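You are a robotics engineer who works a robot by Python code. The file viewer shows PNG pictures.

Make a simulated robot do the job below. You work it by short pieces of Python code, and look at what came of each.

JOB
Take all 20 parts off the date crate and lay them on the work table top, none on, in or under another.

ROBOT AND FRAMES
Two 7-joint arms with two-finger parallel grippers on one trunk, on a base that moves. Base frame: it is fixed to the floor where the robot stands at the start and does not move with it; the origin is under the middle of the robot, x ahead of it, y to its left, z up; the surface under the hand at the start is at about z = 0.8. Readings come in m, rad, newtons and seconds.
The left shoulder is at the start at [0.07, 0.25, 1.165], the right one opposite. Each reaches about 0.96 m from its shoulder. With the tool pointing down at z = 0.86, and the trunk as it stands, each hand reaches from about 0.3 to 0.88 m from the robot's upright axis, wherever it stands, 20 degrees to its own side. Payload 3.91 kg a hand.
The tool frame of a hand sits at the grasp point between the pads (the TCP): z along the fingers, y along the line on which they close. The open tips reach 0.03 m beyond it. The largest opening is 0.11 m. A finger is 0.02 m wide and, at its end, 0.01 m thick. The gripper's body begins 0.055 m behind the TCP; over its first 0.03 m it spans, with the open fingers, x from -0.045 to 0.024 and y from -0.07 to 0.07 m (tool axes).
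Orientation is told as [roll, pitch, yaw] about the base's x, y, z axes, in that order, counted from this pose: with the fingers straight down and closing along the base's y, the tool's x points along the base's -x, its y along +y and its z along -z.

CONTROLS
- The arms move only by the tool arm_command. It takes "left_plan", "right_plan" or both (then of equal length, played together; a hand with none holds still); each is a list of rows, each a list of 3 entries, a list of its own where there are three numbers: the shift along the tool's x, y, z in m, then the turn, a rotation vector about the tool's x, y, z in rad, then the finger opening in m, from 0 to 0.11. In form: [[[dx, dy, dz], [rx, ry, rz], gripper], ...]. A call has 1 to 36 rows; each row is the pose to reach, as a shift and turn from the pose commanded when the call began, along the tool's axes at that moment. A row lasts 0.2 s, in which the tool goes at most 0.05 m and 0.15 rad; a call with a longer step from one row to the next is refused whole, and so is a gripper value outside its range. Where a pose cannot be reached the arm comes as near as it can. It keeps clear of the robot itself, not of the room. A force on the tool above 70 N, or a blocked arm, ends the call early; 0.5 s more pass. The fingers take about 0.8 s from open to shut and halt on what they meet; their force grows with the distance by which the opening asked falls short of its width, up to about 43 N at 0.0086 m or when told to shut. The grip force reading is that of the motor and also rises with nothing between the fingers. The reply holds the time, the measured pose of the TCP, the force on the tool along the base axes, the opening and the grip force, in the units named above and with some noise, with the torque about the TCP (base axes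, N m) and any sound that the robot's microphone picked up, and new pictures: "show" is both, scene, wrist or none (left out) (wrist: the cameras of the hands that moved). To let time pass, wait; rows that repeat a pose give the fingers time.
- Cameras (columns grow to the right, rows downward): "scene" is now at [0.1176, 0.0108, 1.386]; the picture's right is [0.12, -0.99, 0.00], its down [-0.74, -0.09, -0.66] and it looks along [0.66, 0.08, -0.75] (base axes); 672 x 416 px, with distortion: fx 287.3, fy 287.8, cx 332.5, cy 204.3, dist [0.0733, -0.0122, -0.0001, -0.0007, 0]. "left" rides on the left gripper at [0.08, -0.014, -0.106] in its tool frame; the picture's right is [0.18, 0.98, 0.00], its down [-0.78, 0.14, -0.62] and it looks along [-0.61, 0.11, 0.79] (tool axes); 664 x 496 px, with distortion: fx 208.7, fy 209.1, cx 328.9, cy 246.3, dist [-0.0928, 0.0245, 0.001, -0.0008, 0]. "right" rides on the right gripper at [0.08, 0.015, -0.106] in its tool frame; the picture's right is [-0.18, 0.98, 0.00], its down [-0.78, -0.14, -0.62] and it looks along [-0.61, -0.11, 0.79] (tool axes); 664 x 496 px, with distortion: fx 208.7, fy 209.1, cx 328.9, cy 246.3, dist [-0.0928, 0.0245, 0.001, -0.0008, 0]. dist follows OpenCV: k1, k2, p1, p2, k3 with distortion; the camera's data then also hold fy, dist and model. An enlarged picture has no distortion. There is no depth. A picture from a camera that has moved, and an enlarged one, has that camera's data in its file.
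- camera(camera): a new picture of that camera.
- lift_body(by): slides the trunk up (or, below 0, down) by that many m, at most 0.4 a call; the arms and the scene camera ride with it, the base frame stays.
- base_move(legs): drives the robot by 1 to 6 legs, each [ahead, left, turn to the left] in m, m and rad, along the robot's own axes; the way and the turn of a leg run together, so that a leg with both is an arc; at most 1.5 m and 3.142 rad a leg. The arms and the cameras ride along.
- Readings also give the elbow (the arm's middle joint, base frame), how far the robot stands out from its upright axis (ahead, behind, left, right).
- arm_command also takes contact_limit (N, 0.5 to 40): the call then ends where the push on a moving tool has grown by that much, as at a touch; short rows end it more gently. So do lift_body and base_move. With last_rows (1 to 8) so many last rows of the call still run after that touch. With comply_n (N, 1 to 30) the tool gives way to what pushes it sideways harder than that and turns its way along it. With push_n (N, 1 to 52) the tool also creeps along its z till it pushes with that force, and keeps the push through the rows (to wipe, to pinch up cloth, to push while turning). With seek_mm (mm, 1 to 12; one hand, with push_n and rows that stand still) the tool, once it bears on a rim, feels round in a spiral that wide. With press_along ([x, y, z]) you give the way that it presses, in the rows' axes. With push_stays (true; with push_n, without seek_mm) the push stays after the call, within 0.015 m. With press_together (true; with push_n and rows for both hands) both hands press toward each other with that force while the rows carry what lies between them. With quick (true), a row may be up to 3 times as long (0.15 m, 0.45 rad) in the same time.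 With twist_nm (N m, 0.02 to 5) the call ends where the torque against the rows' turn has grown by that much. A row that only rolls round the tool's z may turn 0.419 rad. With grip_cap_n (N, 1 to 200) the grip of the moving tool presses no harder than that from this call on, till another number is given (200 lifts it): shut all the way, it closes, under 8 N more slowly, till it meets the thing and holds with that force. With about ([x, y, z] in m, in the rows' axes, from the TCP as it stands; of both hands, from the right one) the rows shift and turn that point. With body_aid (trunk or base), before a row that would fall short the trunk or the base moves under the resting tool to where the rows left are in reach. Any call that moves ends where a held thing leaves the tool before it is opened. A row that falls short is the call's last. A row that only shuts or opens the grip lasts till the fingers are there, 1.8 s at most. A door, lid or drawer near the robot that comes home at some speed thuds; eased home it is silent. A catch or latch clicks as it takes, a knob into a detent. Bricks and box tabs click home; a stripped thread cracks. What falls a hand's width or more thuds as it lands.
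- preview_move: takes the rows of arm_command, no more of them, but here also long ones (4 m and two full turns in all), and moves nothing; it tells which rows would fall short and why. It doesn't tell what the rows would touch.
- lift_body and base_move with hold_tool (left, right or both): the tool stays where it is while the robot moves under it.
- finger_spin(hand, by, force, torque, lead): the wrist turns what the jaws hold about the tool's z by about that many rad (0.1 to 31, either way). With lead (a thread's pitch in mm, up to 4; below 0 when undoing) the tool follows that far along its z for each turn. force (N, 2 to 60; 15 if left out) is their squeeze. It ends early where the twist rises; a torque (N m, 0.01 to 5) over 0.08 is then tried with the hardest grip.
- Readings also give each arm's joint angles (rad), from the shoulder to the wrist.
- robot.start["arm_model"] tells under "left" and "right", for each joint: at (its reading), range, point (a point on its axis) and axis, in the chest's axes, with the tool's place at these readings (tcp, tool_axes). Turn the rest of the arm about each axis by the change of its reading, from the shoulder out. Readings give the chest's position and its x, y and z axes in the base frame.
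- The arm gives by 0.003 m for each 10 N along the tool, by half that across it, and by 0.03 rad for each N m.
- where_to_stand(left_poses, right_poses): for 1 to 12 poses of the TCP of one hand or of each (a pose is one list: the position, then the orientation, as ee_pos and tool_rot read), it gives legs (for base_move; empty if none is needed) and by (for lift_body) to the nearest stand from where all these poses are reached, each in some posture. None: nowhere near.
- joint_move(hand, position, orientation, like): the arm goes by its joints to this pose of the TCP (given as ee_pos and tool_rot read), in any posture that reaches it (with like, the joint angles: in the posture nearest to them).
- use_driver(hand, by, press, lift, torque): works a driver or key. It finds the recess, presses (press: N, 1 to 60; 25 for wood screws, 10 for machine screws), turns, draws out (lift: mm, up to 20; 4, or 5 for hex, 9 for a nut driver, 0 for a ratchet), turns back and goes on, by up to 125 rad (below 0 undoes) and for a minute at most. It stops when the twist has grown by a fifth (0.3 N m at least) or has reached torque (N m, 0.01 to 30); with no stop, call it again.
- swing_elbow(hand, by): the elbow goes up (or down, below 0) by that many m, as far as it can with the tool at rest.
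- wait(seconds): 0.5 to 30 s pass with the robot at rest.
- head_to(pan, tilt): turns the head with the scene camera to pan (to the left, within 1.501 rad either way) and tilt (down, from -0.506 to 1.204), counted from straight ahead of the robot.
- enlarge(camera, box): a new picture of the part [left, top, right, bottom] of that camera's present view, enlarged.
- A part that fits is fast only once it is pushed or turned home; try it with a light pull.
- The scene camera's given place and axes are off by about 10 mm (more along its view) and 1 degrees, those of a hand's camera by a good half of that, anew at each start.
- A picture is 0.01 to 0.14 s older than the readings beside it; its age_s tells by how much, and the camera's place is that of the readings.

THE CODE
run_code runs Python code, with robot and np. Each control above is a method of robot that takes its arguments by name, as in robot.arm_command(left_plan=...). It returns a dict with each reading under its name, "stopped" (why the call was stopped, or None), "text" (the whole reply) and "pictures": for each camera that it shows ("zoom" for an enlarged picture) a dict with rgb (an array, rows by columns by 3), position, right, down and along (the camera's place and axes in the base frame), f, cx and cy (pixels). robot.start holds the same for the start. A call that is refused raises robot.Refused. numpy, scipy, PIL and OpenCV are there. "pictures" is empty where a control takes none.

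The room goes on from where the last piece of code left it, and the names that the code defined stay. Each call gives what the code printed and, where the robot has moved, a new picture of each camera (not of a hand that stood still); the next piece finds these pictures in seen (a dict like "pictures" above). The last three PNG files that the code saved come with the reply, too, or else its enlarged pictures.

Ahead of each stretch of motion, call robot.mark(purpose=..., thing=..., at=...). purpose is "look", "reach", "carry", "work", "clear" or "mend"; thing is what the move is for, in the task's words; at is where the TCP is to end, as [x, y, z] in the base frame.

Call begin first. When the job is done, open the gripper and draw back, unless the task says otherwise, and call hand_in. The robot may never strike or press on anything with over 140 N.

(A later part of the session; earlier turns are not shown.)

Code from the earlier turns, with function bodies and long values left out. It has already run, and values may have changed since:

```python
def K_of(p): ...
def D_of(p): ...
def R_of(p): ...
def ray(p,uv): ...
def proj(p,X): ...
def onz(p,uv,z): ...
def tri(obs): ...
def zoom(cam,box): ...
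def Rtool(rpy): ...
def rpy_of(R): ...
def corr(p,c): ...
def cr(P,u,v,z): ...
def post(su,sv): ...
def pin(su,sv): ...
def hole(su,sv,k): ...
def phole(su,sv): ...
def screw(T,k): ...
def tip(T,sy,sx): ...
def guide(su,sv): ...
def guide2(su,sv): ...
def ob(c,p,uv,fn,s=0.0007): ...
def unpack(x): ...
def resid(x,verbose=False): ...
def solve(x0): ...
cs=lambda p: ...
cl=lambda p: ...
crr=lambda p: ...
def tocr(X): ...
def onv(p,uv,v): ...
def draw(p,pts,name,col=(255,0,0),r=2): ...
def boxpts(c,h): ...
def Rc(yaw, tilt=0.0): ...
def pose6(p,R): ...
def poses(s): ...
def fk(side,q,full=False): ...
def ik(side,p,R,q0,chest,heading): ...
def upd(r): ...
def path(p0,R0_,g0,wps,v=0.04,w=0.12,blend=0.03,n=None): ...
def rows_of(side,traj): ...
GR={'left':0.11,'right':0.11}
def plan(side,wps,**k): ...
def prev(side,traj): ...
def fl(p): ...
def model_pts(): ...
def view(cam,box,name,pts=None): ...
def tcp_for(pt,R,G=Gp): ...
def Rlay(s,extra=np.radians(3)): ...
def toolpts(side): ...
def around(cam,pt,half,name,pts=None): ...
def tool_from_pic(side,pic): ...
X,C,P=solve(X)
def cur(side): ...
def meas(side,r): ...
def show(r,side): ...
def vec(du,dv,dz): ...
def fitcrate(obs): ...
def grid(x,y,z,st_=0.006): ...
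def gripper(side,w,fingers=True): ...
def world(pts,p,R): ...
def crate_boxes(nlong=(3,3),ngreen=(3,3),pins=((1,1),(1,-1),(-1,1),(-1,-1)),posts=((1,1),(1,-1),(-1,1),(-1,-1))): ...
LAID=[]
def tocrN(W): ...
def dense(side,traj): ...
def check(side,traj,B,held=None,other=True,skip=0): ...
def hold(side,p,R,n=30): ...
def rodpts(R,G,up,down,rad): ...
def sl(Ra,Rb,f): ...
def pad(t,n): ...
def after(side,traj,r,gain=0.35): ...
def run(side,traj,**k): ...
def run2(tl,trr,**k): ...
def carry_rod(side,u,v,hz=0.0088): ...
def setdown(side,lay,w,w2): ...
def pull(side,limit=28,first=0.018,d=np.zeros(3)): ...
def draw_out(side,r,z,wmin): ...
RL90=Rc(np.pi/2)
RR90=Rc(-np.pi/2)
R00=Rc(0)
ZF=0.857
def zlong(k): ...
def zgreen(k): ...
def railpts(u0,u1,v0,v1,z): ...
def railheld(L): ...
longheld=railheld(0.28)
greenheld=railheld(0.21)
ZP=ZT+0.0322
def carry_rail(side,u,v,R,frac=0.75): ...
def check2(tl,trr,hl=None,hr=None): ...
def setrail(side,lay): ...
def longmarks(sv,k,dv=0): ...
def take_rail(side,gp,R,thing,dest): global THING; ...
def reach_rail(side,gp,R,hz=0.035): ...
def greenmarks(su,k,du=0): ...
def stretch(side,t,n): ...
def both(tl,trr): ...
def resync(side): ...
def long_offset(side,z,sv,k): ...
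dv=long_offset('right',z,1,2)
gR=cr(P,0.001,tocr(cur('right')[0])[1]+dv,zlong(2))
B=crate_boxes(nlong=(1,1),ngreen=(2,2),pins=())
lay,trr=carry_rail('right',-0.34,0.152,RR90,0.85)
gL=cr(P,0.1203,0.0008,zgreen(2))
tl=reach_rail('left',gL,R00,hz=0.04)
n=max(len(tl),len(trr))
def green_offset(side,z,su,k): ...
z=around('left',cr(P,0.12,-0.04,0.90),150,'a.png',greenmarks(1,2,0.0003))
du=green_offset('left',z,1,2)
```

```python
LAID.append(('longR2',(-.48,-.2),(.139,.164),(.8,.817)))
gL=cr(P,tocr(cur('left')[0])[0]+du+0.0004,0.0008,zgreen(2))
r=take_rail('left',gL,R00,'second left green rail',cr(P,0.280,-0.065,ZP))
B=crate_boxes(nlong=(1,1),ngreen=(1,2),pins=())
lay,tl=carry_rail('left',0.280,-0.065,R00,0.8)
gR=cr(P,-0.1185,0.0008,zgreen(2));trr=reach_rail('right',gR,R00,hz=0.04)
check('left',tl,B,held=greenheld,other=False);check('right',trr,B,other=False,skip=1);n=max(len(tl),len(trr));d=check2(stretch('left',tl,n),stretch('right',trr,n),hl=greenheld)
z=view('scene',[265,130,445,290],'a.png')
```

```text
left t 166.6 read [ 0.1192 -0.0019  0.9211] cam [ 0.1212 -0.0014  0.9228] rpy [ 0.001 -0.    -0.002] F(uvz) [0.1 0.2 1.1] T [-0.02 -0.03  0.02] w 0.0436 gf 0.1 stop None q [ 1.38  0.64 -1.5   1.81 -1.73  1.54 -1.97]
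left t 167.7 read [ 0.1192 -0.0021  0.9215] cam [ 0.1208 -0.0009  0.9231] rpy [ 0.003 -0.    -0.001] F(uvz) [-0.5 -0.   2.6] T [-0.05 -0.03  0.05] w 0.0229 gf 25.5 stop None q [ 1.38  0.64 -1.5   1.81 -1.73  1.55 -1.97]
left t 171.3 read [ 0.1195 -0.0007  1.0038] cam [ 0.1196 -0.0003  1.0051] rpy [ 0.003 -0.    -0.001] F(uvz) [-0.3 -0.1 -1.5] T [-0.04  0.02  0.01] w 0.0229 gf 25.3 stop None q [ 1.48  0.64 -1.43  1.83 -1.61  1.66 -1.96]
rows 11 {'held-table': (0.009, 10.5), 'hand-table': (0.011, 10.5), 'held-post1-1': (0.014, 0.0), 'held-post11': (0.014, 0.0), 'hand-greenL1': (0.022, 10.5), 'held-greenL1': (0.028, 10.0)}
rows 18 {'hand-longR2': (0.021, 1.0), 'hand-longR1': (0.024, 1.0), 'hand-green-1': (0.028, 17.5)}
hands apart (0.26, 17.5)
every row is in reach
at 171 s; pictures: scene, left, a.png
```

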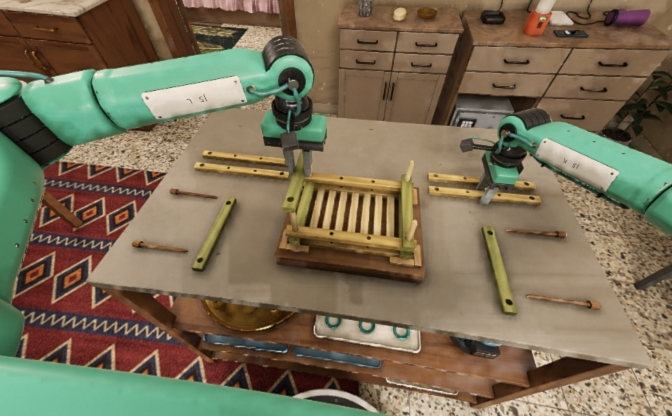

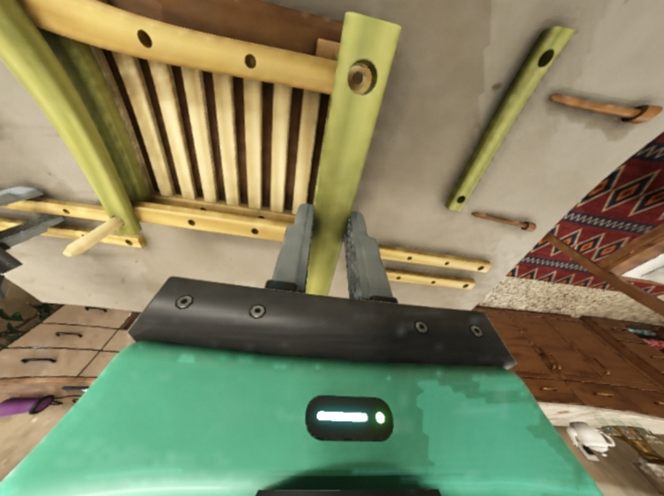

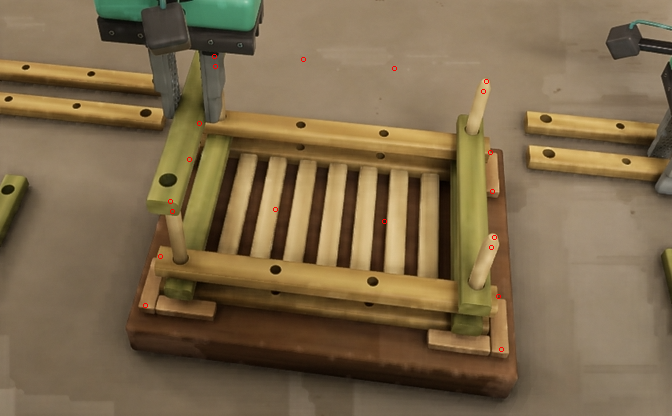

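```python
r=both(tl,trr)
r=setrail('left',lay)
z=around('right',cr(P,-0.12,-0.04,0.90),150,'a.png',greenmarks(-1,2,0.002));du=green_offset('right',z,-1,2);print(du)
```

```text
left t 176.1 read [ 0.2805 -0.0648  0.8414] cam [ 0.2808 -0.0658  0.8421] rpy [ 0.003  0.    -0.001] F(uvz) [-0.2  0.1 -0.2] T [ 0.01 -0.02  0.02] w 0.0229 gf 25.6 stop None q [ 1.2   1.04 -1.54  1.98 -1.86  1.37 -2.18]
right t 176.1 read [-0.1176  0.0006  0.9614] cam [-0.116   0.0002  0.9619] rpy [-0.004 -0.002  0.008] F(uvz) [0.1 0.3 0.5] T [-0.01  0.01  0.03] w 0.0442 gf 0.0 stop None q [ 1.45  0.54 -1.5   1.78 -1.68  1.62 -1.92]
left t 177.4 read [ 0.2815 -0.0655  0.834 ] cam [ 0.2806 -0.0657  0.8347] rpy [ 0.003 -0.001 -0.   ] F(uvz) [-0.6 -0.2 -1. ] T [-0.01  0.03 -0.03] w 0.0229 gf 25.6 stop stopped in row 4 (left hand): the force on the tool changed by as much as was asked; the commanded pose now lies on the row's line, as far along as the tool got q [ 1.18  1.03 -1.55  1.97 -1.87  1.36 -2.18]
    ["stopped in row 4 (left hand): the force on the tool changed by as much as was asked; the commanded pose now lies on the row's line, as far along as the tool got"]
   off by [ 0.0011 -0.0006  0.0061]
   set at dz 0.001142981225601969
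left t 178.9 read [ 0.2795 -0.0647  0.836 ] cam [ 0.2789 -0.0647  0.835 ] rpy [-0.003 -0.    -0.001] F(uvz) [-0.1 -0.3 -0.2] T [-0.    0.02 -0.03] w 0.0381 gf 0.0 stop None q [ 1.18  1.03 -1.54  1.97 -1.87  1.35 -2.18]
edges [[-0.06, -0.1296, -0.1046], [-0.05, -0.1292, -0.1046], [-0.04, -0.1294, -0.105], [-0.03, -0.1294, -0.1048], [-0.02, -0.1292, -0.1054], [-0.01, -0.1294, -0.105], [0.0, -0.1294, -0.1052]] tool [-0.1162 -0.0002  0.9622] est [-0.1179  0.0006  0.9614]
-0.0009519765325936708
at 179 s; pictures: scene, right, left, a.png
```

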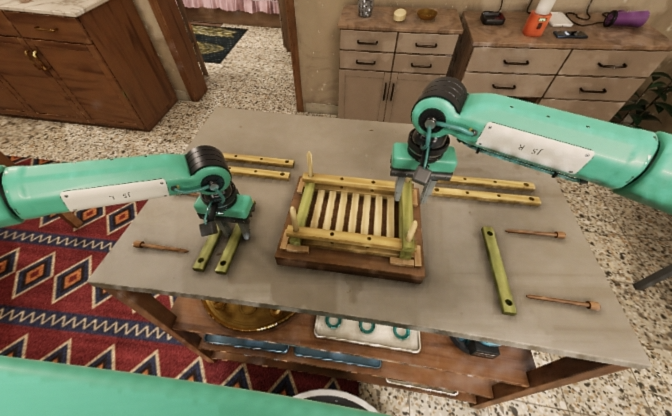

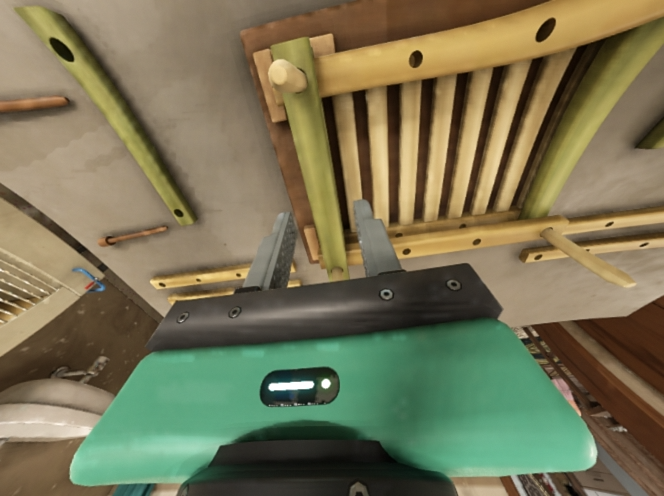

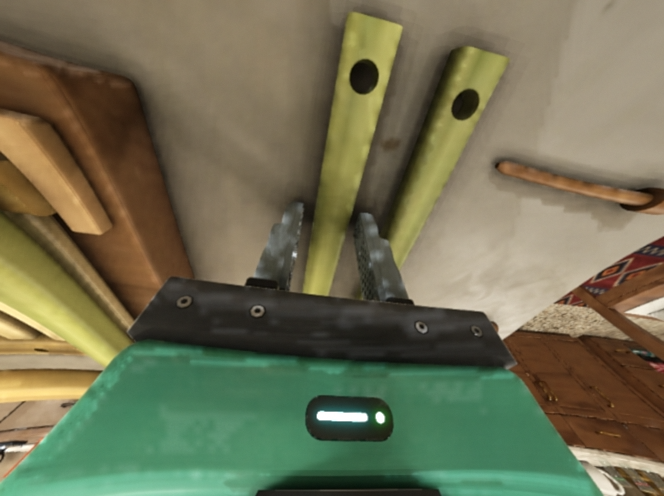

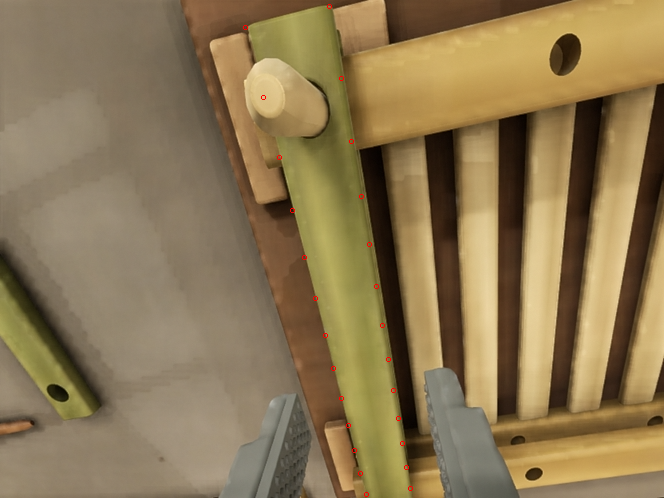

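```python
LAID.append(('greenL2',(.268,.293),(-.17,.04),(.8,.817)))
gR=cr(P,tocr(cur('right')[0])[0]+du,0.0008,zgreen(2))
r=take_rail('right',gR,Rc(-0.003),'second right green rail',cr(P,-0.280,-0.065,ZP))
B=crate_boxes(nlong=(1,1),ngreen=(1,1),pins=())
lay,trr=carry_rail('right',-0.280,-0.065,R00,0.8)
def reach_rail(side,gp,R,hz=0.035,f2=0.92):
    p0,R0_=cur(side);a=tocr(p0);b=tocr(gp);zt=max(b[2]+hz+0.02,1.025)
    return plan(side,[(p0+vec(0,0,0.06),R0_,GR[side]),(cr(P,a[0]+0.25*(b[0]-a[0]),a[1]+0.25*(b[1]-a[1]),zt),sl(R0_,R,0.5),0.042),(cr(P,a[0]+f2*(b[0]-a[0]),a[1]+f2*(b[1]-a[1]),zt),R,0.044),(gp+[0,0,hz],R,0.044)],blend=0.025)
gL=cr(P,0.0005,-0.085,zlong(1));tl=reach_rail('left',gL,RL90,hz=0.04)
check('right',trr,B,held=greenheld,other=False);check('left',tl,B,other=False,skip=1);n=max(len(tl),len(trr));d=check2(stretch('left',tl,n),stretch('right',trr,n),hr=greenheld)
z=view('scene',[265,130,445,290],'a.png')
```

```text
right t 180.0 read [-0.1191  0.0004  0.9224] cam [-0.1179 -0.0002  0.9217] rpy [-0.003 -0.    -0.001] F(uvz) [ 0.6  0.2 -1. ] T [0.01 0.01 0.01] w 0.0442 gf 0.0 stop None q [ 1.4   0.54 -1.53  1.76 -1.73  1.57 -1.92]
right t 181.1 read [-0.1184  0.0011  0.9227] cam [-0.1185 -0.0016  0.9226] rpy [-0.     0.    -0.001] F(uvz) [0.5 0.  0.9] T [ 0.05  0.   -0.01] w 0.023 gf 25.5 stop None q [ 1.4   0.55 -1.52  1.76 -1.73  1.57 -1.92]
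right t 184.8 read [-0.1199  0.0011  1.0049] cam [-0.12   -0.0002  1.004 ] rpy [-0.001 -0.001 -0.002] F(uvz) [-0.4  0.1 -0.4] T [-0.01 -0.02 -0.02] w 0.023 gf 25.2 stop None q [ 1.51  0.54 -1.45  1.78 -1.61  1.68 -1.91]
rows 11 {'held-table': (0.009, 10.5), 'hand-table': (0.011, 10.5), 'held-post-1-1': (0.014, 0.0), 'held-post-11': (0.014, 0.0), 'hand-greenR1': (0.022, 10.5), 'held-greenR1': (0.029, 10.0)}
rows 19 {'hand-greenL2': (0.023, 1.0), 'hand-greenL1': (0.025, 1.0), 'hand-long-1': (0.028, 18.5), 'hand-post1-1': (0.029, 12.5)}
hands apart (0.114, 18.5)
every row is in reach
at 185 s; pictures: scene, right, a.png
```

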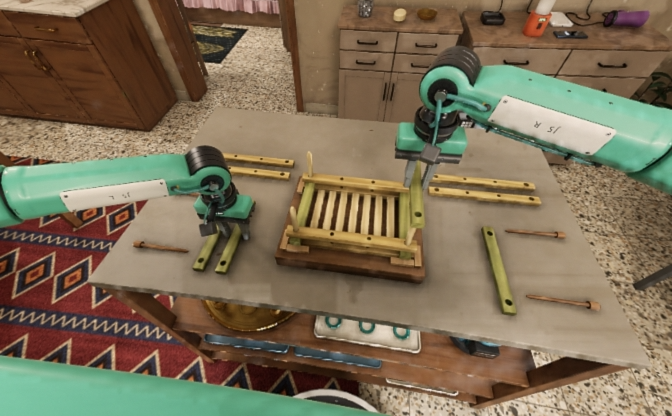

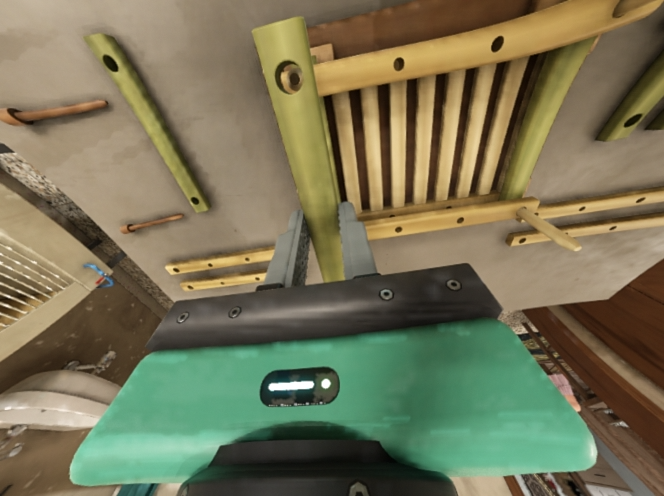

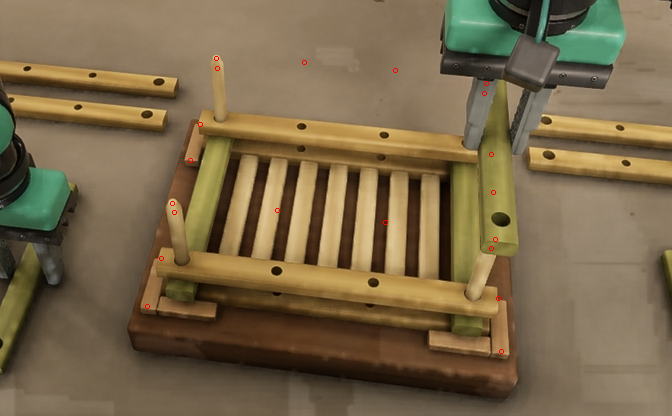

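```python
r=both(tl,trr)
r=setrail('right',lay)
z=around('left',cr(P,-0.01,-0.085,0.89),150,'a.png',longmarks(-1,1));dv=long_offset('left',z,-1,1);print(dv)
```

```text
left t 189.1 read [-0.0014 -0.0842  0.9469] cam [ 0.0009 -0.084   0.9466] rpy [0.002 0.001 1.571] F(uvz) [-1.1 -0.4  0.2] T [-0.01  0.01  0.  ] w 0.0432 gf 0.0 stop None q [ 1.38  0.4  -1.49  1.93 -1.73  1.62 -0.05]
right t 189.1 read [-0.2804 -0.0643  0.8412] cam [-0.2781 -0.0643  0.8417] rpy [-0.002 -0.    -0.002] F(uvz) [ 0.1 -0.3 -0.7] T [ 0.   -0.02  0.  ] w 0.023 gf 25.1 stop None q [ 1.22  0.96 -1.54  1.99 -1.88  1.43 -2.09]
right t 190.3 read [-0.2806 -0.0643  0.8343] cam [-0.2801 -0.0657  0.8343] rpy [-0.002 -0.001 -0.001] F(uvz) [-1.  -0.7 -0.2] T [ 0.03 -0.01 -0.02] w 0.023 gf 25.5 stop stopped in row 4 (right hand): the force on the tool changed by as much as was asked; the commanded pose now lies on the row's line, as far along as the tool got q [ 1.2   0.96 -1.55  1.98 -1.89  1.42 -2.1 ]
    ["stopped in row 4 (right hand): the force on the tool changed by as much as was asked; the commanded pose now lies on the row's line, as far along as the tool got"]
   off by [-0.0003  0.      0.0061]
   set at dz 0.0011236430670106268
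right t 191.4 read [-0.2799 -0.0635  0.8357] cam [-0.2796 -0.0639  0.8361] rpy [-0.001  0.     0.006] F(uvz) [1.1 0.4 0.5] T [0.03 0.02 0.04] w 0.0378 gf 0.0 stop None q [ 1.21  0.96 -1.55  1.98 -1.88  1.42 -2.1 ]
holes u,v,width [[-0.0386, -0.0846, 0.0093], [0.0409, -0.0849, 0.0093]] tool [-0.0009 -0.0851  0.9468] est [ 0.0002 -0.0847  0.9457]
0.00035970893047893027
at 191 s; pictures: scene, right, left, a.png
```

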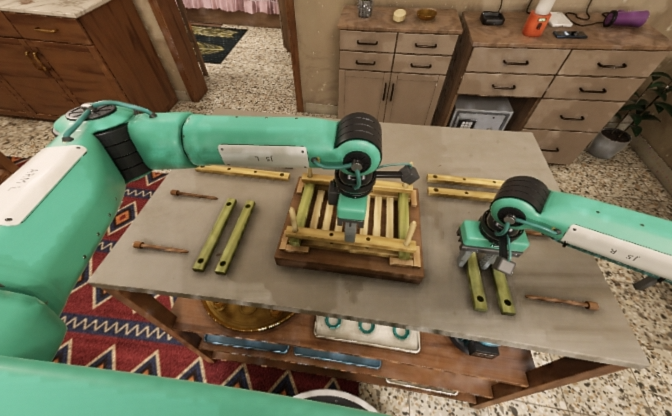

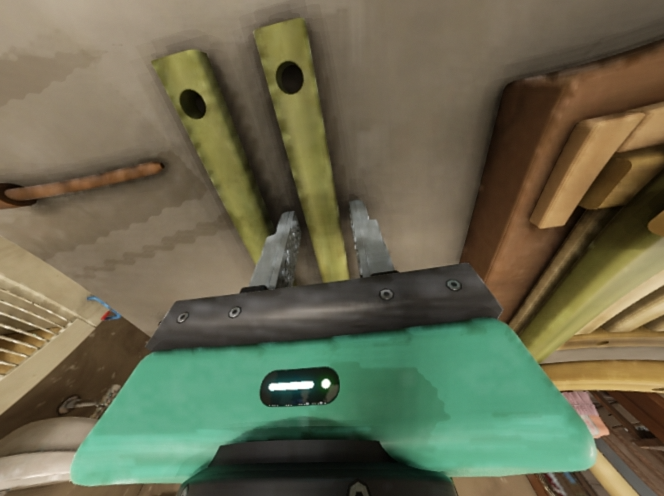

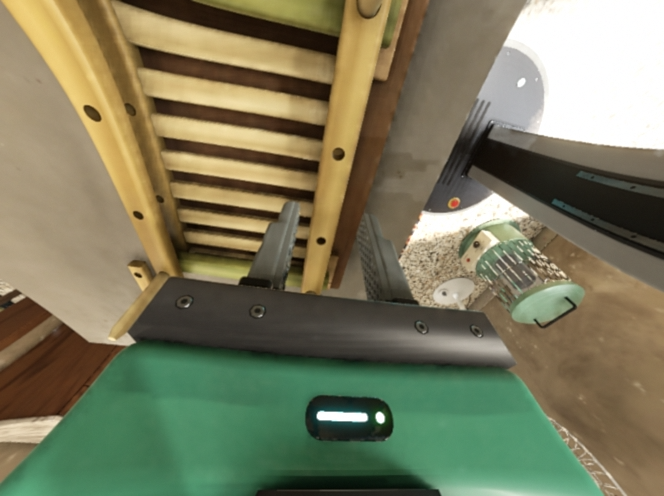

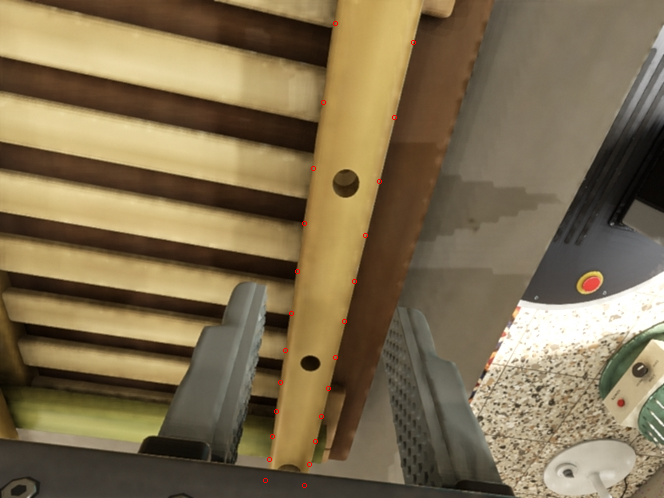

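```python
LAID.append(('greenR2',(-.293,-.268),(-.17,.04),(.8,.817)))
gL=cr(P,0.0005,tocr(cur('left')[0])[1]+dv,zlong(1))
r=take_rail('left',gL,RL90,'third near rail',cr(P,0.34,0.099,ZP))
B=crate_boxes(nlong=(0,1),ngreen=(1,1),pins=())
lay,tl=carry_rail('left',0.34,0.099,RL90,0.92)
gR=cr(P,0.001,0.0855,zlong(1));trr=reach_rail('right',gR,RR90,hz=0.04)
check('left',tl,B,held=longheld,other=False);check('right',trr,B,other=False,skip=1);n=max(len(tl),len(trr));d=check2(stretch('left',tl,n),stretch('right',trr,n),hl=longheld)
z=view('scene',[265,130,445,290],'a.png')
```

```text
left t 192.6 read [ 0.0007 -0.0853  0.9066] cam [ 0.0012 -0.0858  0.9059] rpy [0.001 0.003 1.571] F(uvz) [-0.3  0.3 -0.4] T [ 0.01  0.   -0.01] w 0.0432 gf 0.0 stop None q [ 1.33  0.4  -1.54  1.92 -1.8   1.57 -0.06]
left t 193.6 read [ 0.0006 -0.0854  0.9063] cam [ 0.0013 -0.0859  0.9056] rpy [0.002 0.002 1.57 ] F(uvz) [ 1.  -0.1  0.8] T [-0.01  0.16 -0.01] w 0.023 gf 26.1 stop None q [ 1.32  0.4  -1.54  1.92 -1.8   1.57 -0.06]
left t 198.0 read [-0.0007 -0.0848  1.005 ] cam [ 0.0007 -0.0834  1.005 ] rpy [0.002 0.001 1.571] F(uvz) [-0.7 -1.2 -0.7] T [-0.    0.01 -0.01] w 0.023 gf 26.2 stop None q [ 1.45  0.4  -1.42  1.94 -1.63  1.69 -0.04]
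rows 16 {'held-table': (0.009, 15.5), 'hand-table': (0.011, 15.5), 'held-post1-1': (0.014, 0.0), 'held-post-1-1': (0.014, 0.0), 'hand-longL2': (0.022, 15.5), 'held-post11': (0.027, 8.5), 'held-longL2': (0.028, 15.0), 'held-pinB': (0.03, 15.0)}
rows 19 {'hand-greenR2': (0.023, 1.0), 'hand-greenR1': (0.025, 1.0), 'hand-long1': (0.028, 18.5)}
hands apart (0.069, 0.0)
every row is in reach
at 198 s; pictures: scene, left, a.png
```

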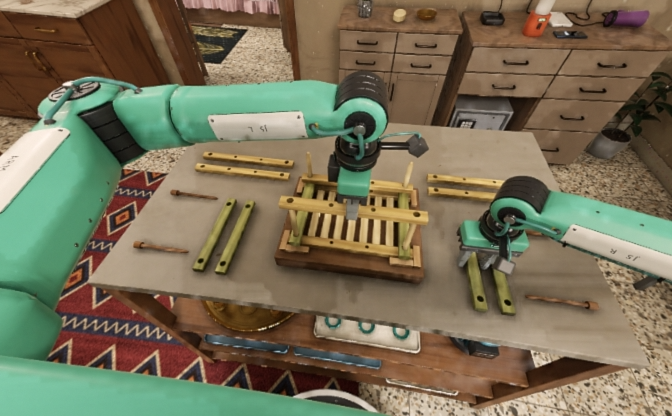

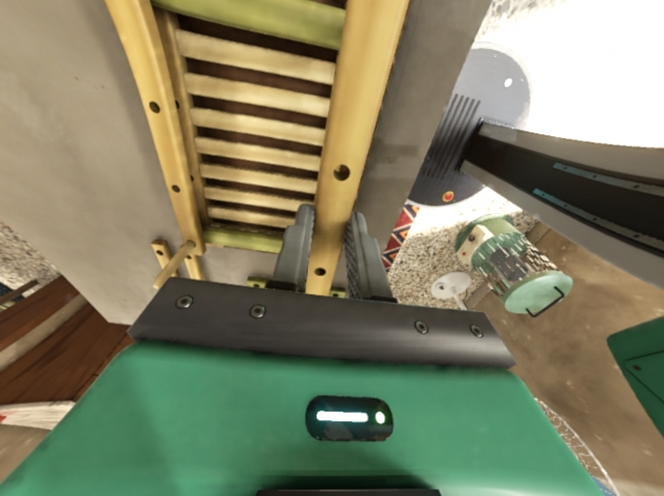

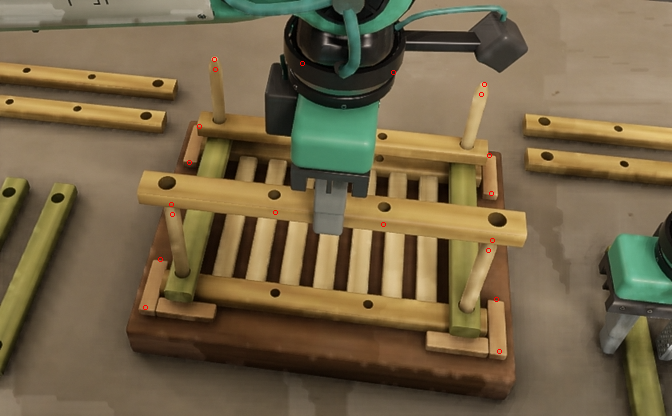

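```python
r=both(tl,trr)
r=setrail('left',lay)
z=around('right',cr(P,0.01,0.085,0.89),150,'a.png',longmarks(1,1,0.001));dv=long_offset('right',z,1,1);print(dv)
```

```text
left t 202.2 read [0.3392 0.1003 0.841 ] cam [0.3403 0.0989 0.8432] rpy [-0.005  0.002  1.569] F(uvz) [-0.3 -0.4 -0.7] T [0.01 0.01 0.02] w 0.023 gf 25.0 stop None q [ 1.23  0.83 -1.44  1.38 -1.76  1.39 -1.02]
right t 202.2 read [-0.0002  0.0861  0.9446] cam [-0.0002  0.0877  0.9458] rpy [ 0.002 -0.005 -1.572] F(uvz) [-0.3  0.4  0.2] T [ 0.01  0.01 -0.02] w 0.0431 gf 0.0 stop None q [ 1.41  0.18 -1.46  1.29 -1.76  1.62 -0.47]
left t 203.6 read [0.3392 0.0981 0.8336] cam [0.3396 0.0993 0.8346] rpy [-0.004  0.002  1.57 ] F(uvz) [0.1 0.2 0.8] T [-0.01 -0.13  0.02] w 0.023 gf 25.4 stop stopped in row 5 (left hand): the force on the tool changed by as much as was asked; the commanded pose now lies on the row's line, as far along as the tool got q [ 1.22  0.82 -1.44  1.37 -1.77  1.38 -1.02]
    ["stopped in row 5 (left hand): the force on the tool changed by as much as was asked; the commanded pose now lies on the row's line, as far along as the tool got"]
   off by [-0.0006 -0.0003  0.0059]
   set at dz 0.0009209059814394571
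left t 204.6 read [0.3391 0.1002 0.8339] cam [0.3399 0.0995 0.8358] rpy [-0.004  0.     1.572] F(uvz) [-0.8  0.2  1. ] T [0.01 0.02 0.02] w 0.0381 gf 0.0 stop None q [ 1.22  0.82 -1.44  1.37 -1.77  1.38 -1.02]
holes u,v,width [[-0.041, 0.0866, 0.0093], [0.039, 0.087, 0.0093]] tool [-0.0008  0.0871  0.9465] est [0.0006 0.086  0.9452]
-0.00025754962362013745
at 205 s; pictures: scene, right, left, a.png
```

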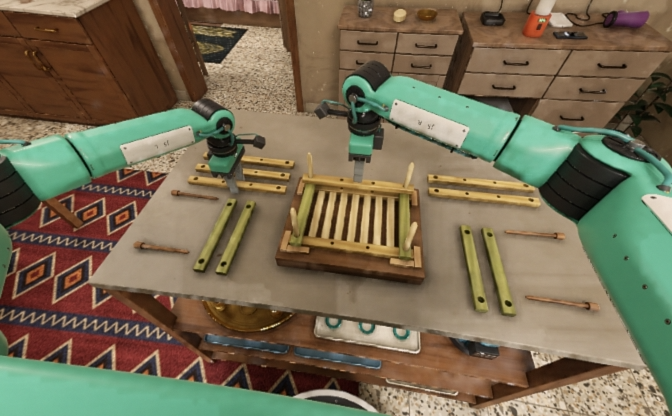

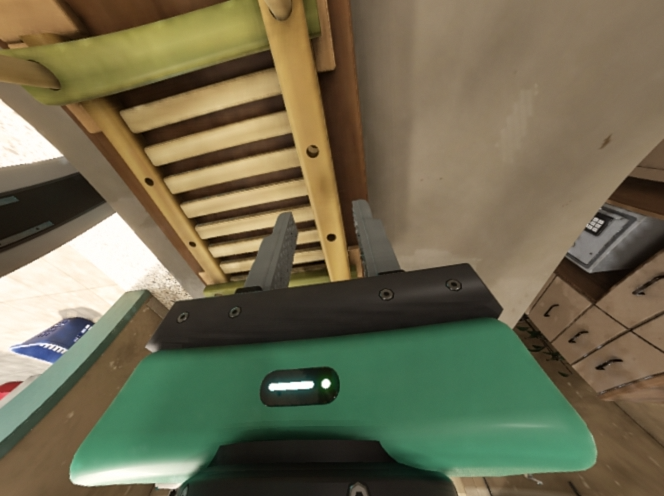

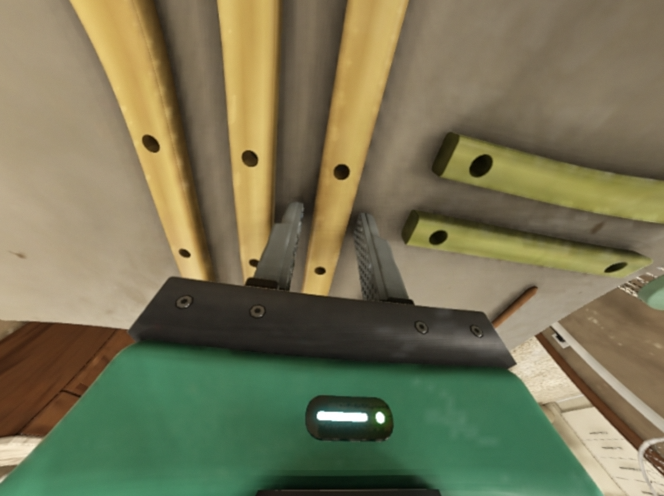

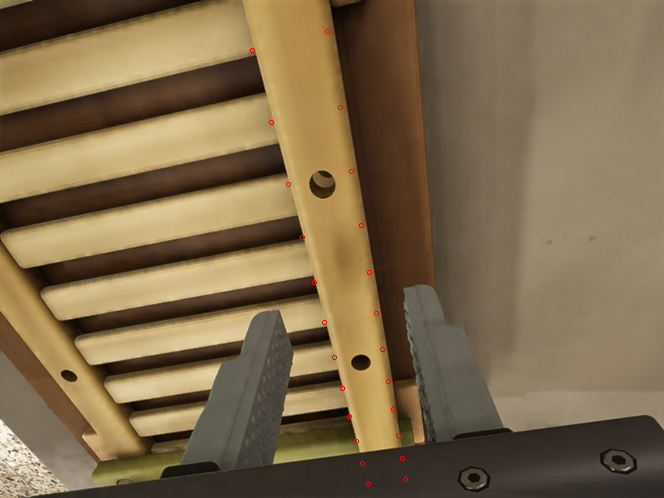

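```python
LAID.append(('longL3',(.2,.48),(.087,.112),(.8,.817)))
gR=cr(P,0.001,tocr(cur('right')[0])[1]+dv,zlong(1))
r=take_rail('right',gR,RR90,'third far rail',cr(P,-0.34,0.099,ZP))
B=crate_boxes(nlong=(0,0),ngreen=(1,1),pins=())
lay,trr=carry_rail('right',-0.34,0.099,RR90,0.92)
gL=cr(P,0.1200,0.0008,zgreen(1));tl=reach_rail('left',gL,R00,hz=0.045)
check('right',trr,B,held=longheld,other=False);check('left',tl,B,other=False,skip=1);n=max(len(tl),len(trr));d=check2(stretch('left',tl,n),stretch('right',trr,n),hr=longheld)
z=view('scene',[265,130,445,290],'a.png')
```

```text
right t 205.7 read [-0.0003  0.0846  0.9068] cam [-0.0004  0.0865  0.9063] rpy [ 0.002 -0.005 -1.572] F(uvz) [-0.2  1.  -0.2] T [-0.05 -0.01 -0.03] w 0.0431 gf 0.1 stop None q [ 1.36  0.18 -1.49  1.28 -1.79  1.57 -0.48]
right t 206.9 read [-0.0008  0.0858  0.9056] cam [-0.0006  0.0874  0.9062] rpy [ 0.001 -0.004 -1.571] F(uvz) [ 0.   0.  -0.1] T [ 0.01  0.01 -0.03] w 0.023 gf 25.8 stop None q [ 1.36  0.18 -1.49  1.28 -1.79  1.57 -0.48]
right t 211.4 read [-0.      0.0852  1.0061] cam [0.0009 0.0866 1.0055] rpy [ 0.003 -0.003 -1.571] F(uvz) [ 0.4  0.5 -0.6] T [ 0.01 -0.01  0.01] w 0.023 gf 25.2 stop None q [ 1.49  0.18 -1.42  1.31 -1.69  1.7  -0.46]
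rows 15 {'held-table': (0.009, 14.5), 'hand-table': (0.011, 14.5), 'held-post11': (0.014, 0.0), 'held-post-11': (0.015, 0.0), 'hand-longR2': (0.021, 14.5), 'held-pinC': (0.027, 14.0), 'held-longR2': (0.028, 14.0), 'hand-post-11': (0.03, 4.0)}
rows 19 {'hand-longL3': (0.023, 1.0), 'hand-longL2': (0.025, 1.0)}
hands apart (0.088, 0.0)
every row is in reach
at 211 s; pictures: scene, right, a.png
```

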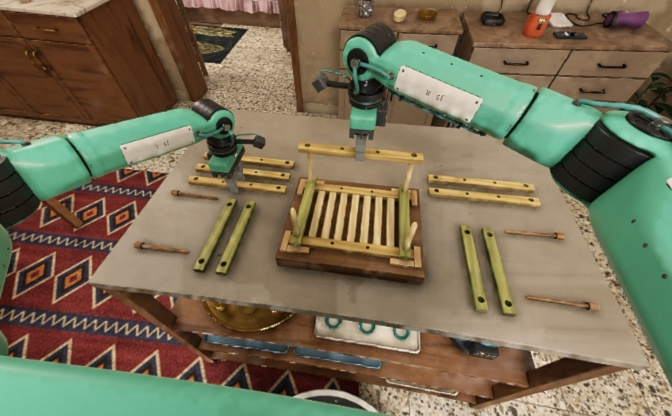

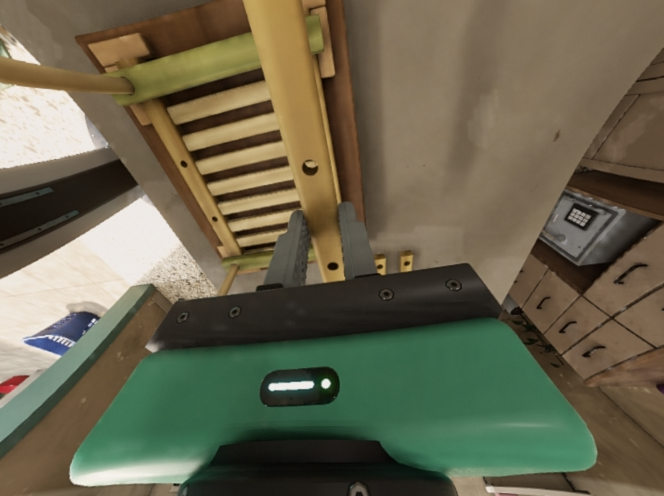

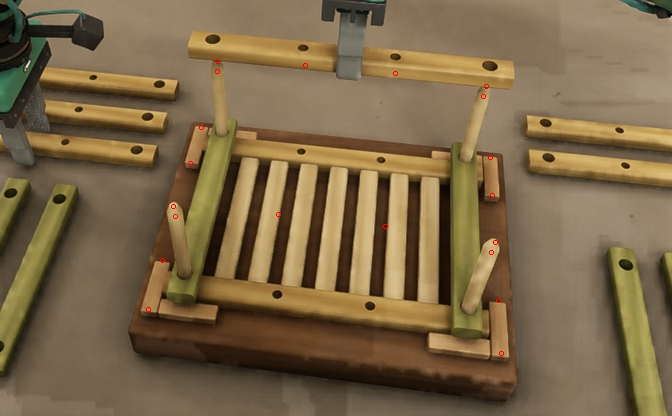

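```python
r=both(tl,trr)
r=setrail('right',lay)
z=around('left',cr(P,0.12,-0.04,0.87),150,'a.png',greenmarks(1,1,0.0));du=green_offset('left',z,1,1);print(du)
```

```text
left t 215.8 read [0.1194 0.0005 0.9345] cam [0.1191 0.0006 0.9348] rpy [0.003 0.001 0.001] F(uvz) [-0.5  1.  -0.4] T [ 0.01 -0.01  0.03] w 0.0433 gf 0.1 stop None q [ 1.37  0.63 -1.48  1.8  -1.73  1.57 -1.98]
right t 215.8 read [-0.3395  0.0996  0.8415] cam [-0.3409  0.1012  0.8421] rpy [ 0.001 -0.004 -1.57 ] F(uvz) [ 0.3  0.8 -1.1] T [-0.03  0.    0.02] w 0.023 gf 25.5 stop None q [ 1.25  0.78 -1.45  1.41 -1.8   1.44 -0.95]
right t 217.3 read [-0.342   0.0975  0.8335] cam [-0.3405  0.099   0.8337] rpy [ 0.001 -0.004 -1.571] F(uvz) [ 0.1 -0.3  0.3] T [-0.02 -0.1  -0.05] w 0.023 gf 26.0 stop stopped in row 5 (right hand): the force on the tool changed by as much as was asked; the commanded pose now lies on the row's line, as far along as the tool got q [ 1.24  0.78 -1.45  1.4  -1.8   1.43 -0.95]
    ["stopped in row 5 (right hand): the force on the tool changed by as much as was asked; the commanded pose now lies on the row's line, as far along as the tool got"]
   off by [-0.0012 -0.0007  0.0054]
   set at dz 0.0003797958531998047
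right t 218.3 read [-0.34    0.0979  0.8344] cam [-0.3402  0.0987  0.8345] rpy [-0.001 -0.002 -1.572] F(uvz) [-0.3  0.3 -0.3] T [0.01 0.02 0.01] w 0.038 gf 0.0 stop None q [ 1.24  0.78 -1.45  1.4  -1.8   1.43 -0.95]
edges [[-0.06, 0.1078, 0.1314], [-0.05, 0.1078, 0.1318], [-0.04, 0.1078, 0.132], [-0.03, 0.1078, 0.1318], [-0.02, 0.1076, 0.132], [-0.01, 0.1078, 0.1318], [0.0, 0.1076, 0.1322]] tool [ 0.119  -0.0006  0.9356] est [0.1197 0.0007 0.9344]
0.0008141041176648045
at 218 s; pictures: scene, right, left, a.png
```

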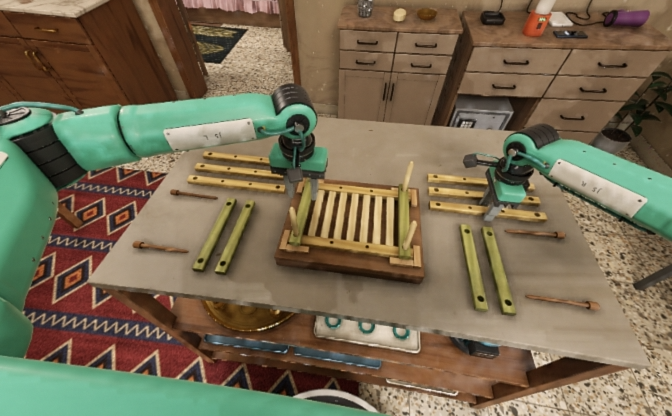

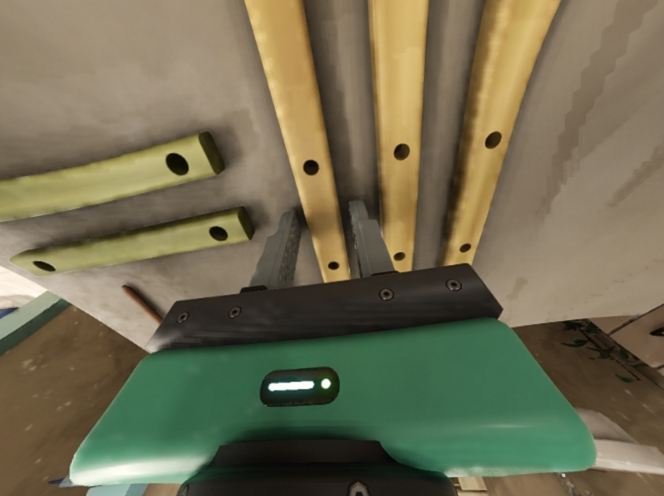

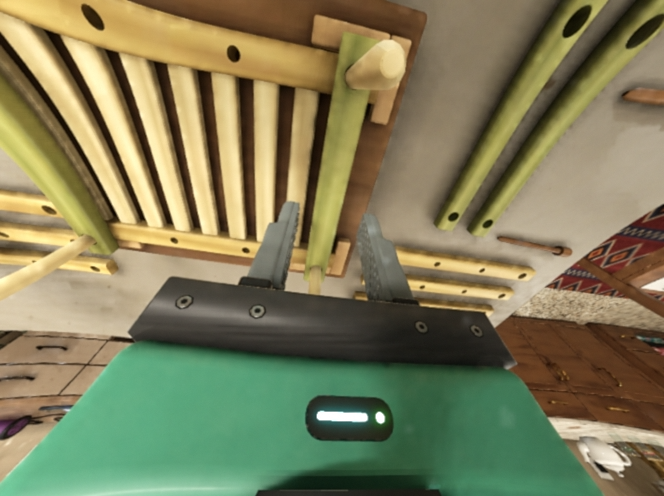

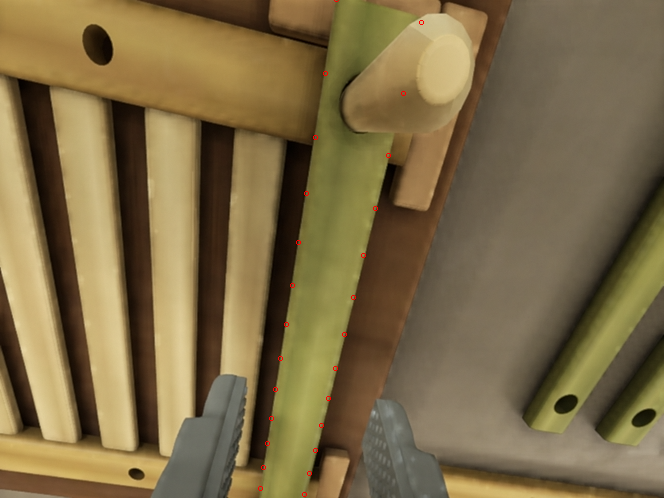

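```python
LAID.append(('longR3',(-.48,-.2),(.086,.111),(.8,.817)))
gL=cr(P,tocr(cur('left')[0])[0]+du,0.0008,zgreen(1)+0.0003)
check('left',[(gL,R00,0.044)],crate_boxes(nlong=(0,0),ngreen=(0,1),pins=()),other=False)
r=take_rail('left',gL,R00,'third left green rail',cr(P,0.229,-0.065,ZP))
B=crate_boxes(nlong=(0,0),ngreen=(0,1),pins=())
lay,tl=carry_rail('left',0.229,-0.065,R00,0.95)
gR=cr(P,-0.1188,0.0008,zgreen(1));trr=reach_rail('right',gR,R00,hz=0.045)
check('left',tl,B,held=greenheld,other=False);check('right',trr,B,other=False,skip=1);n=max(len(tl),len(trr));d=check2(stretch('left',tl,n),stretch('right',trr,n),hl=greenheld)
z=view('scene',[265,130,445,290],'a.png')
```

```text
rows 1 {'hand-floor': (0.002, 0.5), 'hand-jig': (0.018, 0.5), 'hand-post1-1': (0.019, 0.5)}
left t 219.6 read [0.1201 0.0007 0.8892] cam [ 0.1214 -0.001   0.8916] rpy [0.004 0.002 0.   ] F(uvz) [ 0.2 -0.1  0. ] T [-0.02  0.01 -0.02] w 0.0433 gf 0.1 stop None q [ 1.31  0.63 -1.51  1.78 -1.79  1.51 -1.99]
left t 220.8 read [0.1205 0.0005 0.8891] cam [0.1209 0.0004 0.8903] rpy [0.007 0.001 0.002] F(uvz) [0.6 0.6 0.2] T [-0.01 -0.   -0.03] w 0.0228 gf 25.6 stop None q [ 1.32  0.63 -1.51  1.78 -1.79  1.51 -1.99]
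left t 225.8 read [0.1191 0.0012 1.0065] cam [0.12   0.0009 1.0067] rpy [0.001 0.002 0.003] F(uvz) [ 0.2 -0.6  0. ] T [ 0.   -0.02 -0.02] w 0.0228 gf 25.9 stop None q [ 1.46  0.64 -1.41  1.82 -1.62  1.67 -1.96]
rows 10 {'held-table': (0.009, 9.5), 'hand-table': (0.011, 9.5), 'held-post11': (0.015, 0.0), 'held-post1-1': (0.015, 0.0), 'hand-greenL2': (0.02, 9.5), 'held-greenL2': (0.027, 9.0), 'hand-post1-1': (0.03, 7.5)}
rows 19 {'hand-longR3': (0.022, 1.0), 'hand-longR2': (0.025, 1.0)}
hands apart (0.206, 18.5)
every row is in reach
at 226 s; pictures: scene, left, a.png
```

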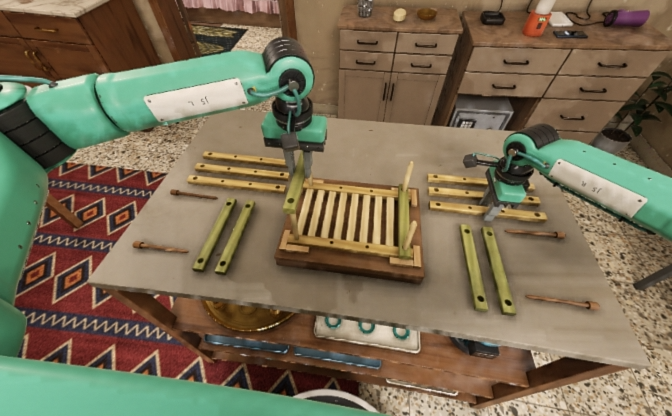

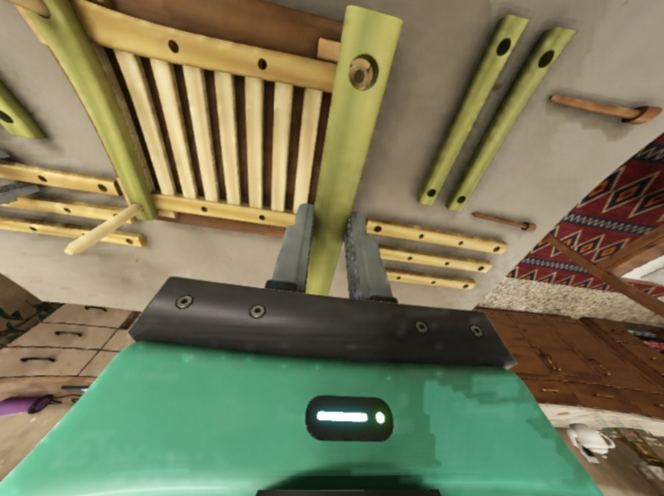

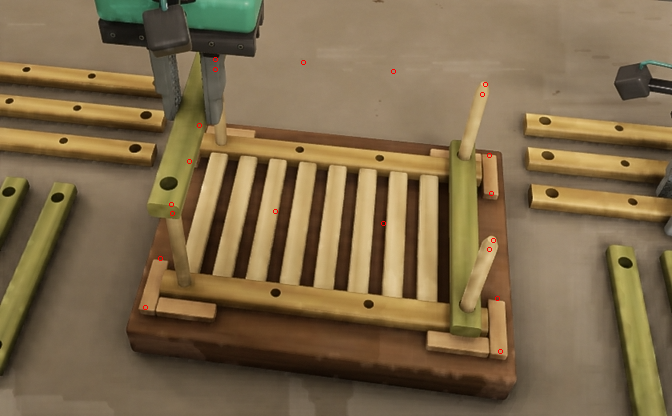

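```python
r=both(tl,trr)
r=setrail('left',lay)
z=around('right',cr(P,-0.12,-0.04,0.87),150,'a.png',greenmarks(-1,1,0.002));du=green_offset('right',z,-1,1);print(du)
```

```text
left t 230.1 read [ 0.2297 -0.0655  0.8406] cam [ 0.2302 -0.065   0.8411] rpy [0.    0.002 0.002] F(uvz) [ 0.9  0.1 -0.3] T [0.03 0.03 0.03] w 0.0228 gf 26.2 stop None q [ 1.18  0.93 -1.53  1.98 -1.89  1.4  -2.07]
right t 230.1 read [-0.1188  0.0003  0.9347] cam [-0.1169 -0.0003  0.9343] rpy [ 0.001  0.001 -0.004] F(uvz) [ 0.2 -1.  -0.5] T [-0.01 -0.   -0.03] w 0.0441 gf 0.1 stop None q [ 1.37  0.54 -1.47  1.77 -1.74  1.62 -1.92]
left t 231.3 read [ 0.23   -0.065   0.8341] cam [ 0.2291 -0.0639  0.8362] rpy [-0.001  0.002  0.002] F(uvz) [-0.  -0.4 -1.4] T [ 0.01 -0.01  0.03] w 0.0228 gf 25.8 stop stopped in row 4 (left hand): the force on the tool changed by as much as was asked; the commanded pose now lies on the row's line, as far along as the tool got q [ 1.17  0.92 -1.53  1.97 -1.9   1.4  -2.07]
    ["stopped in row 4 (left hand): the force on the tool changed by as much as was asked; the commanded pose now lies on the row's line, as far along as the tool got"]
   off by [0.0006 0.0006 0.007 ]
   set at dz 0.001957373981484989
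left t 232.3 read [ 0.2299 -0.0657  0.8352] cam [ 0.2293 -0.0642  0.8371] rpy [0.003 0.002 0.002] F(uvz) [-0.   0.1  0.2] T [-0.01 -0.02  0.01] w 0.0381 gf 0.1 stop None q [ 1.18  0.92 -1.53  1.98 -1.9   1.4  -2.07]
edges [[-0.06, -0.1296, -0.1056], [-0.05, -0.1296, -0.1054], [-0.04, -0.1294, -0.1056], [-0.03, -0.1294, -0.1058], [-0.02, -0.1292, -0.1056], [-0.01, -0.1294, -0.1058], [0.0, -0.1296, -0.1058]] tool [-0.1169 -0.0001  0.9348] est [-0.1185  0.0005  0.9343]
-0.0007194168896244718
at 232 s; pictures: scene, right, left, a.png
```

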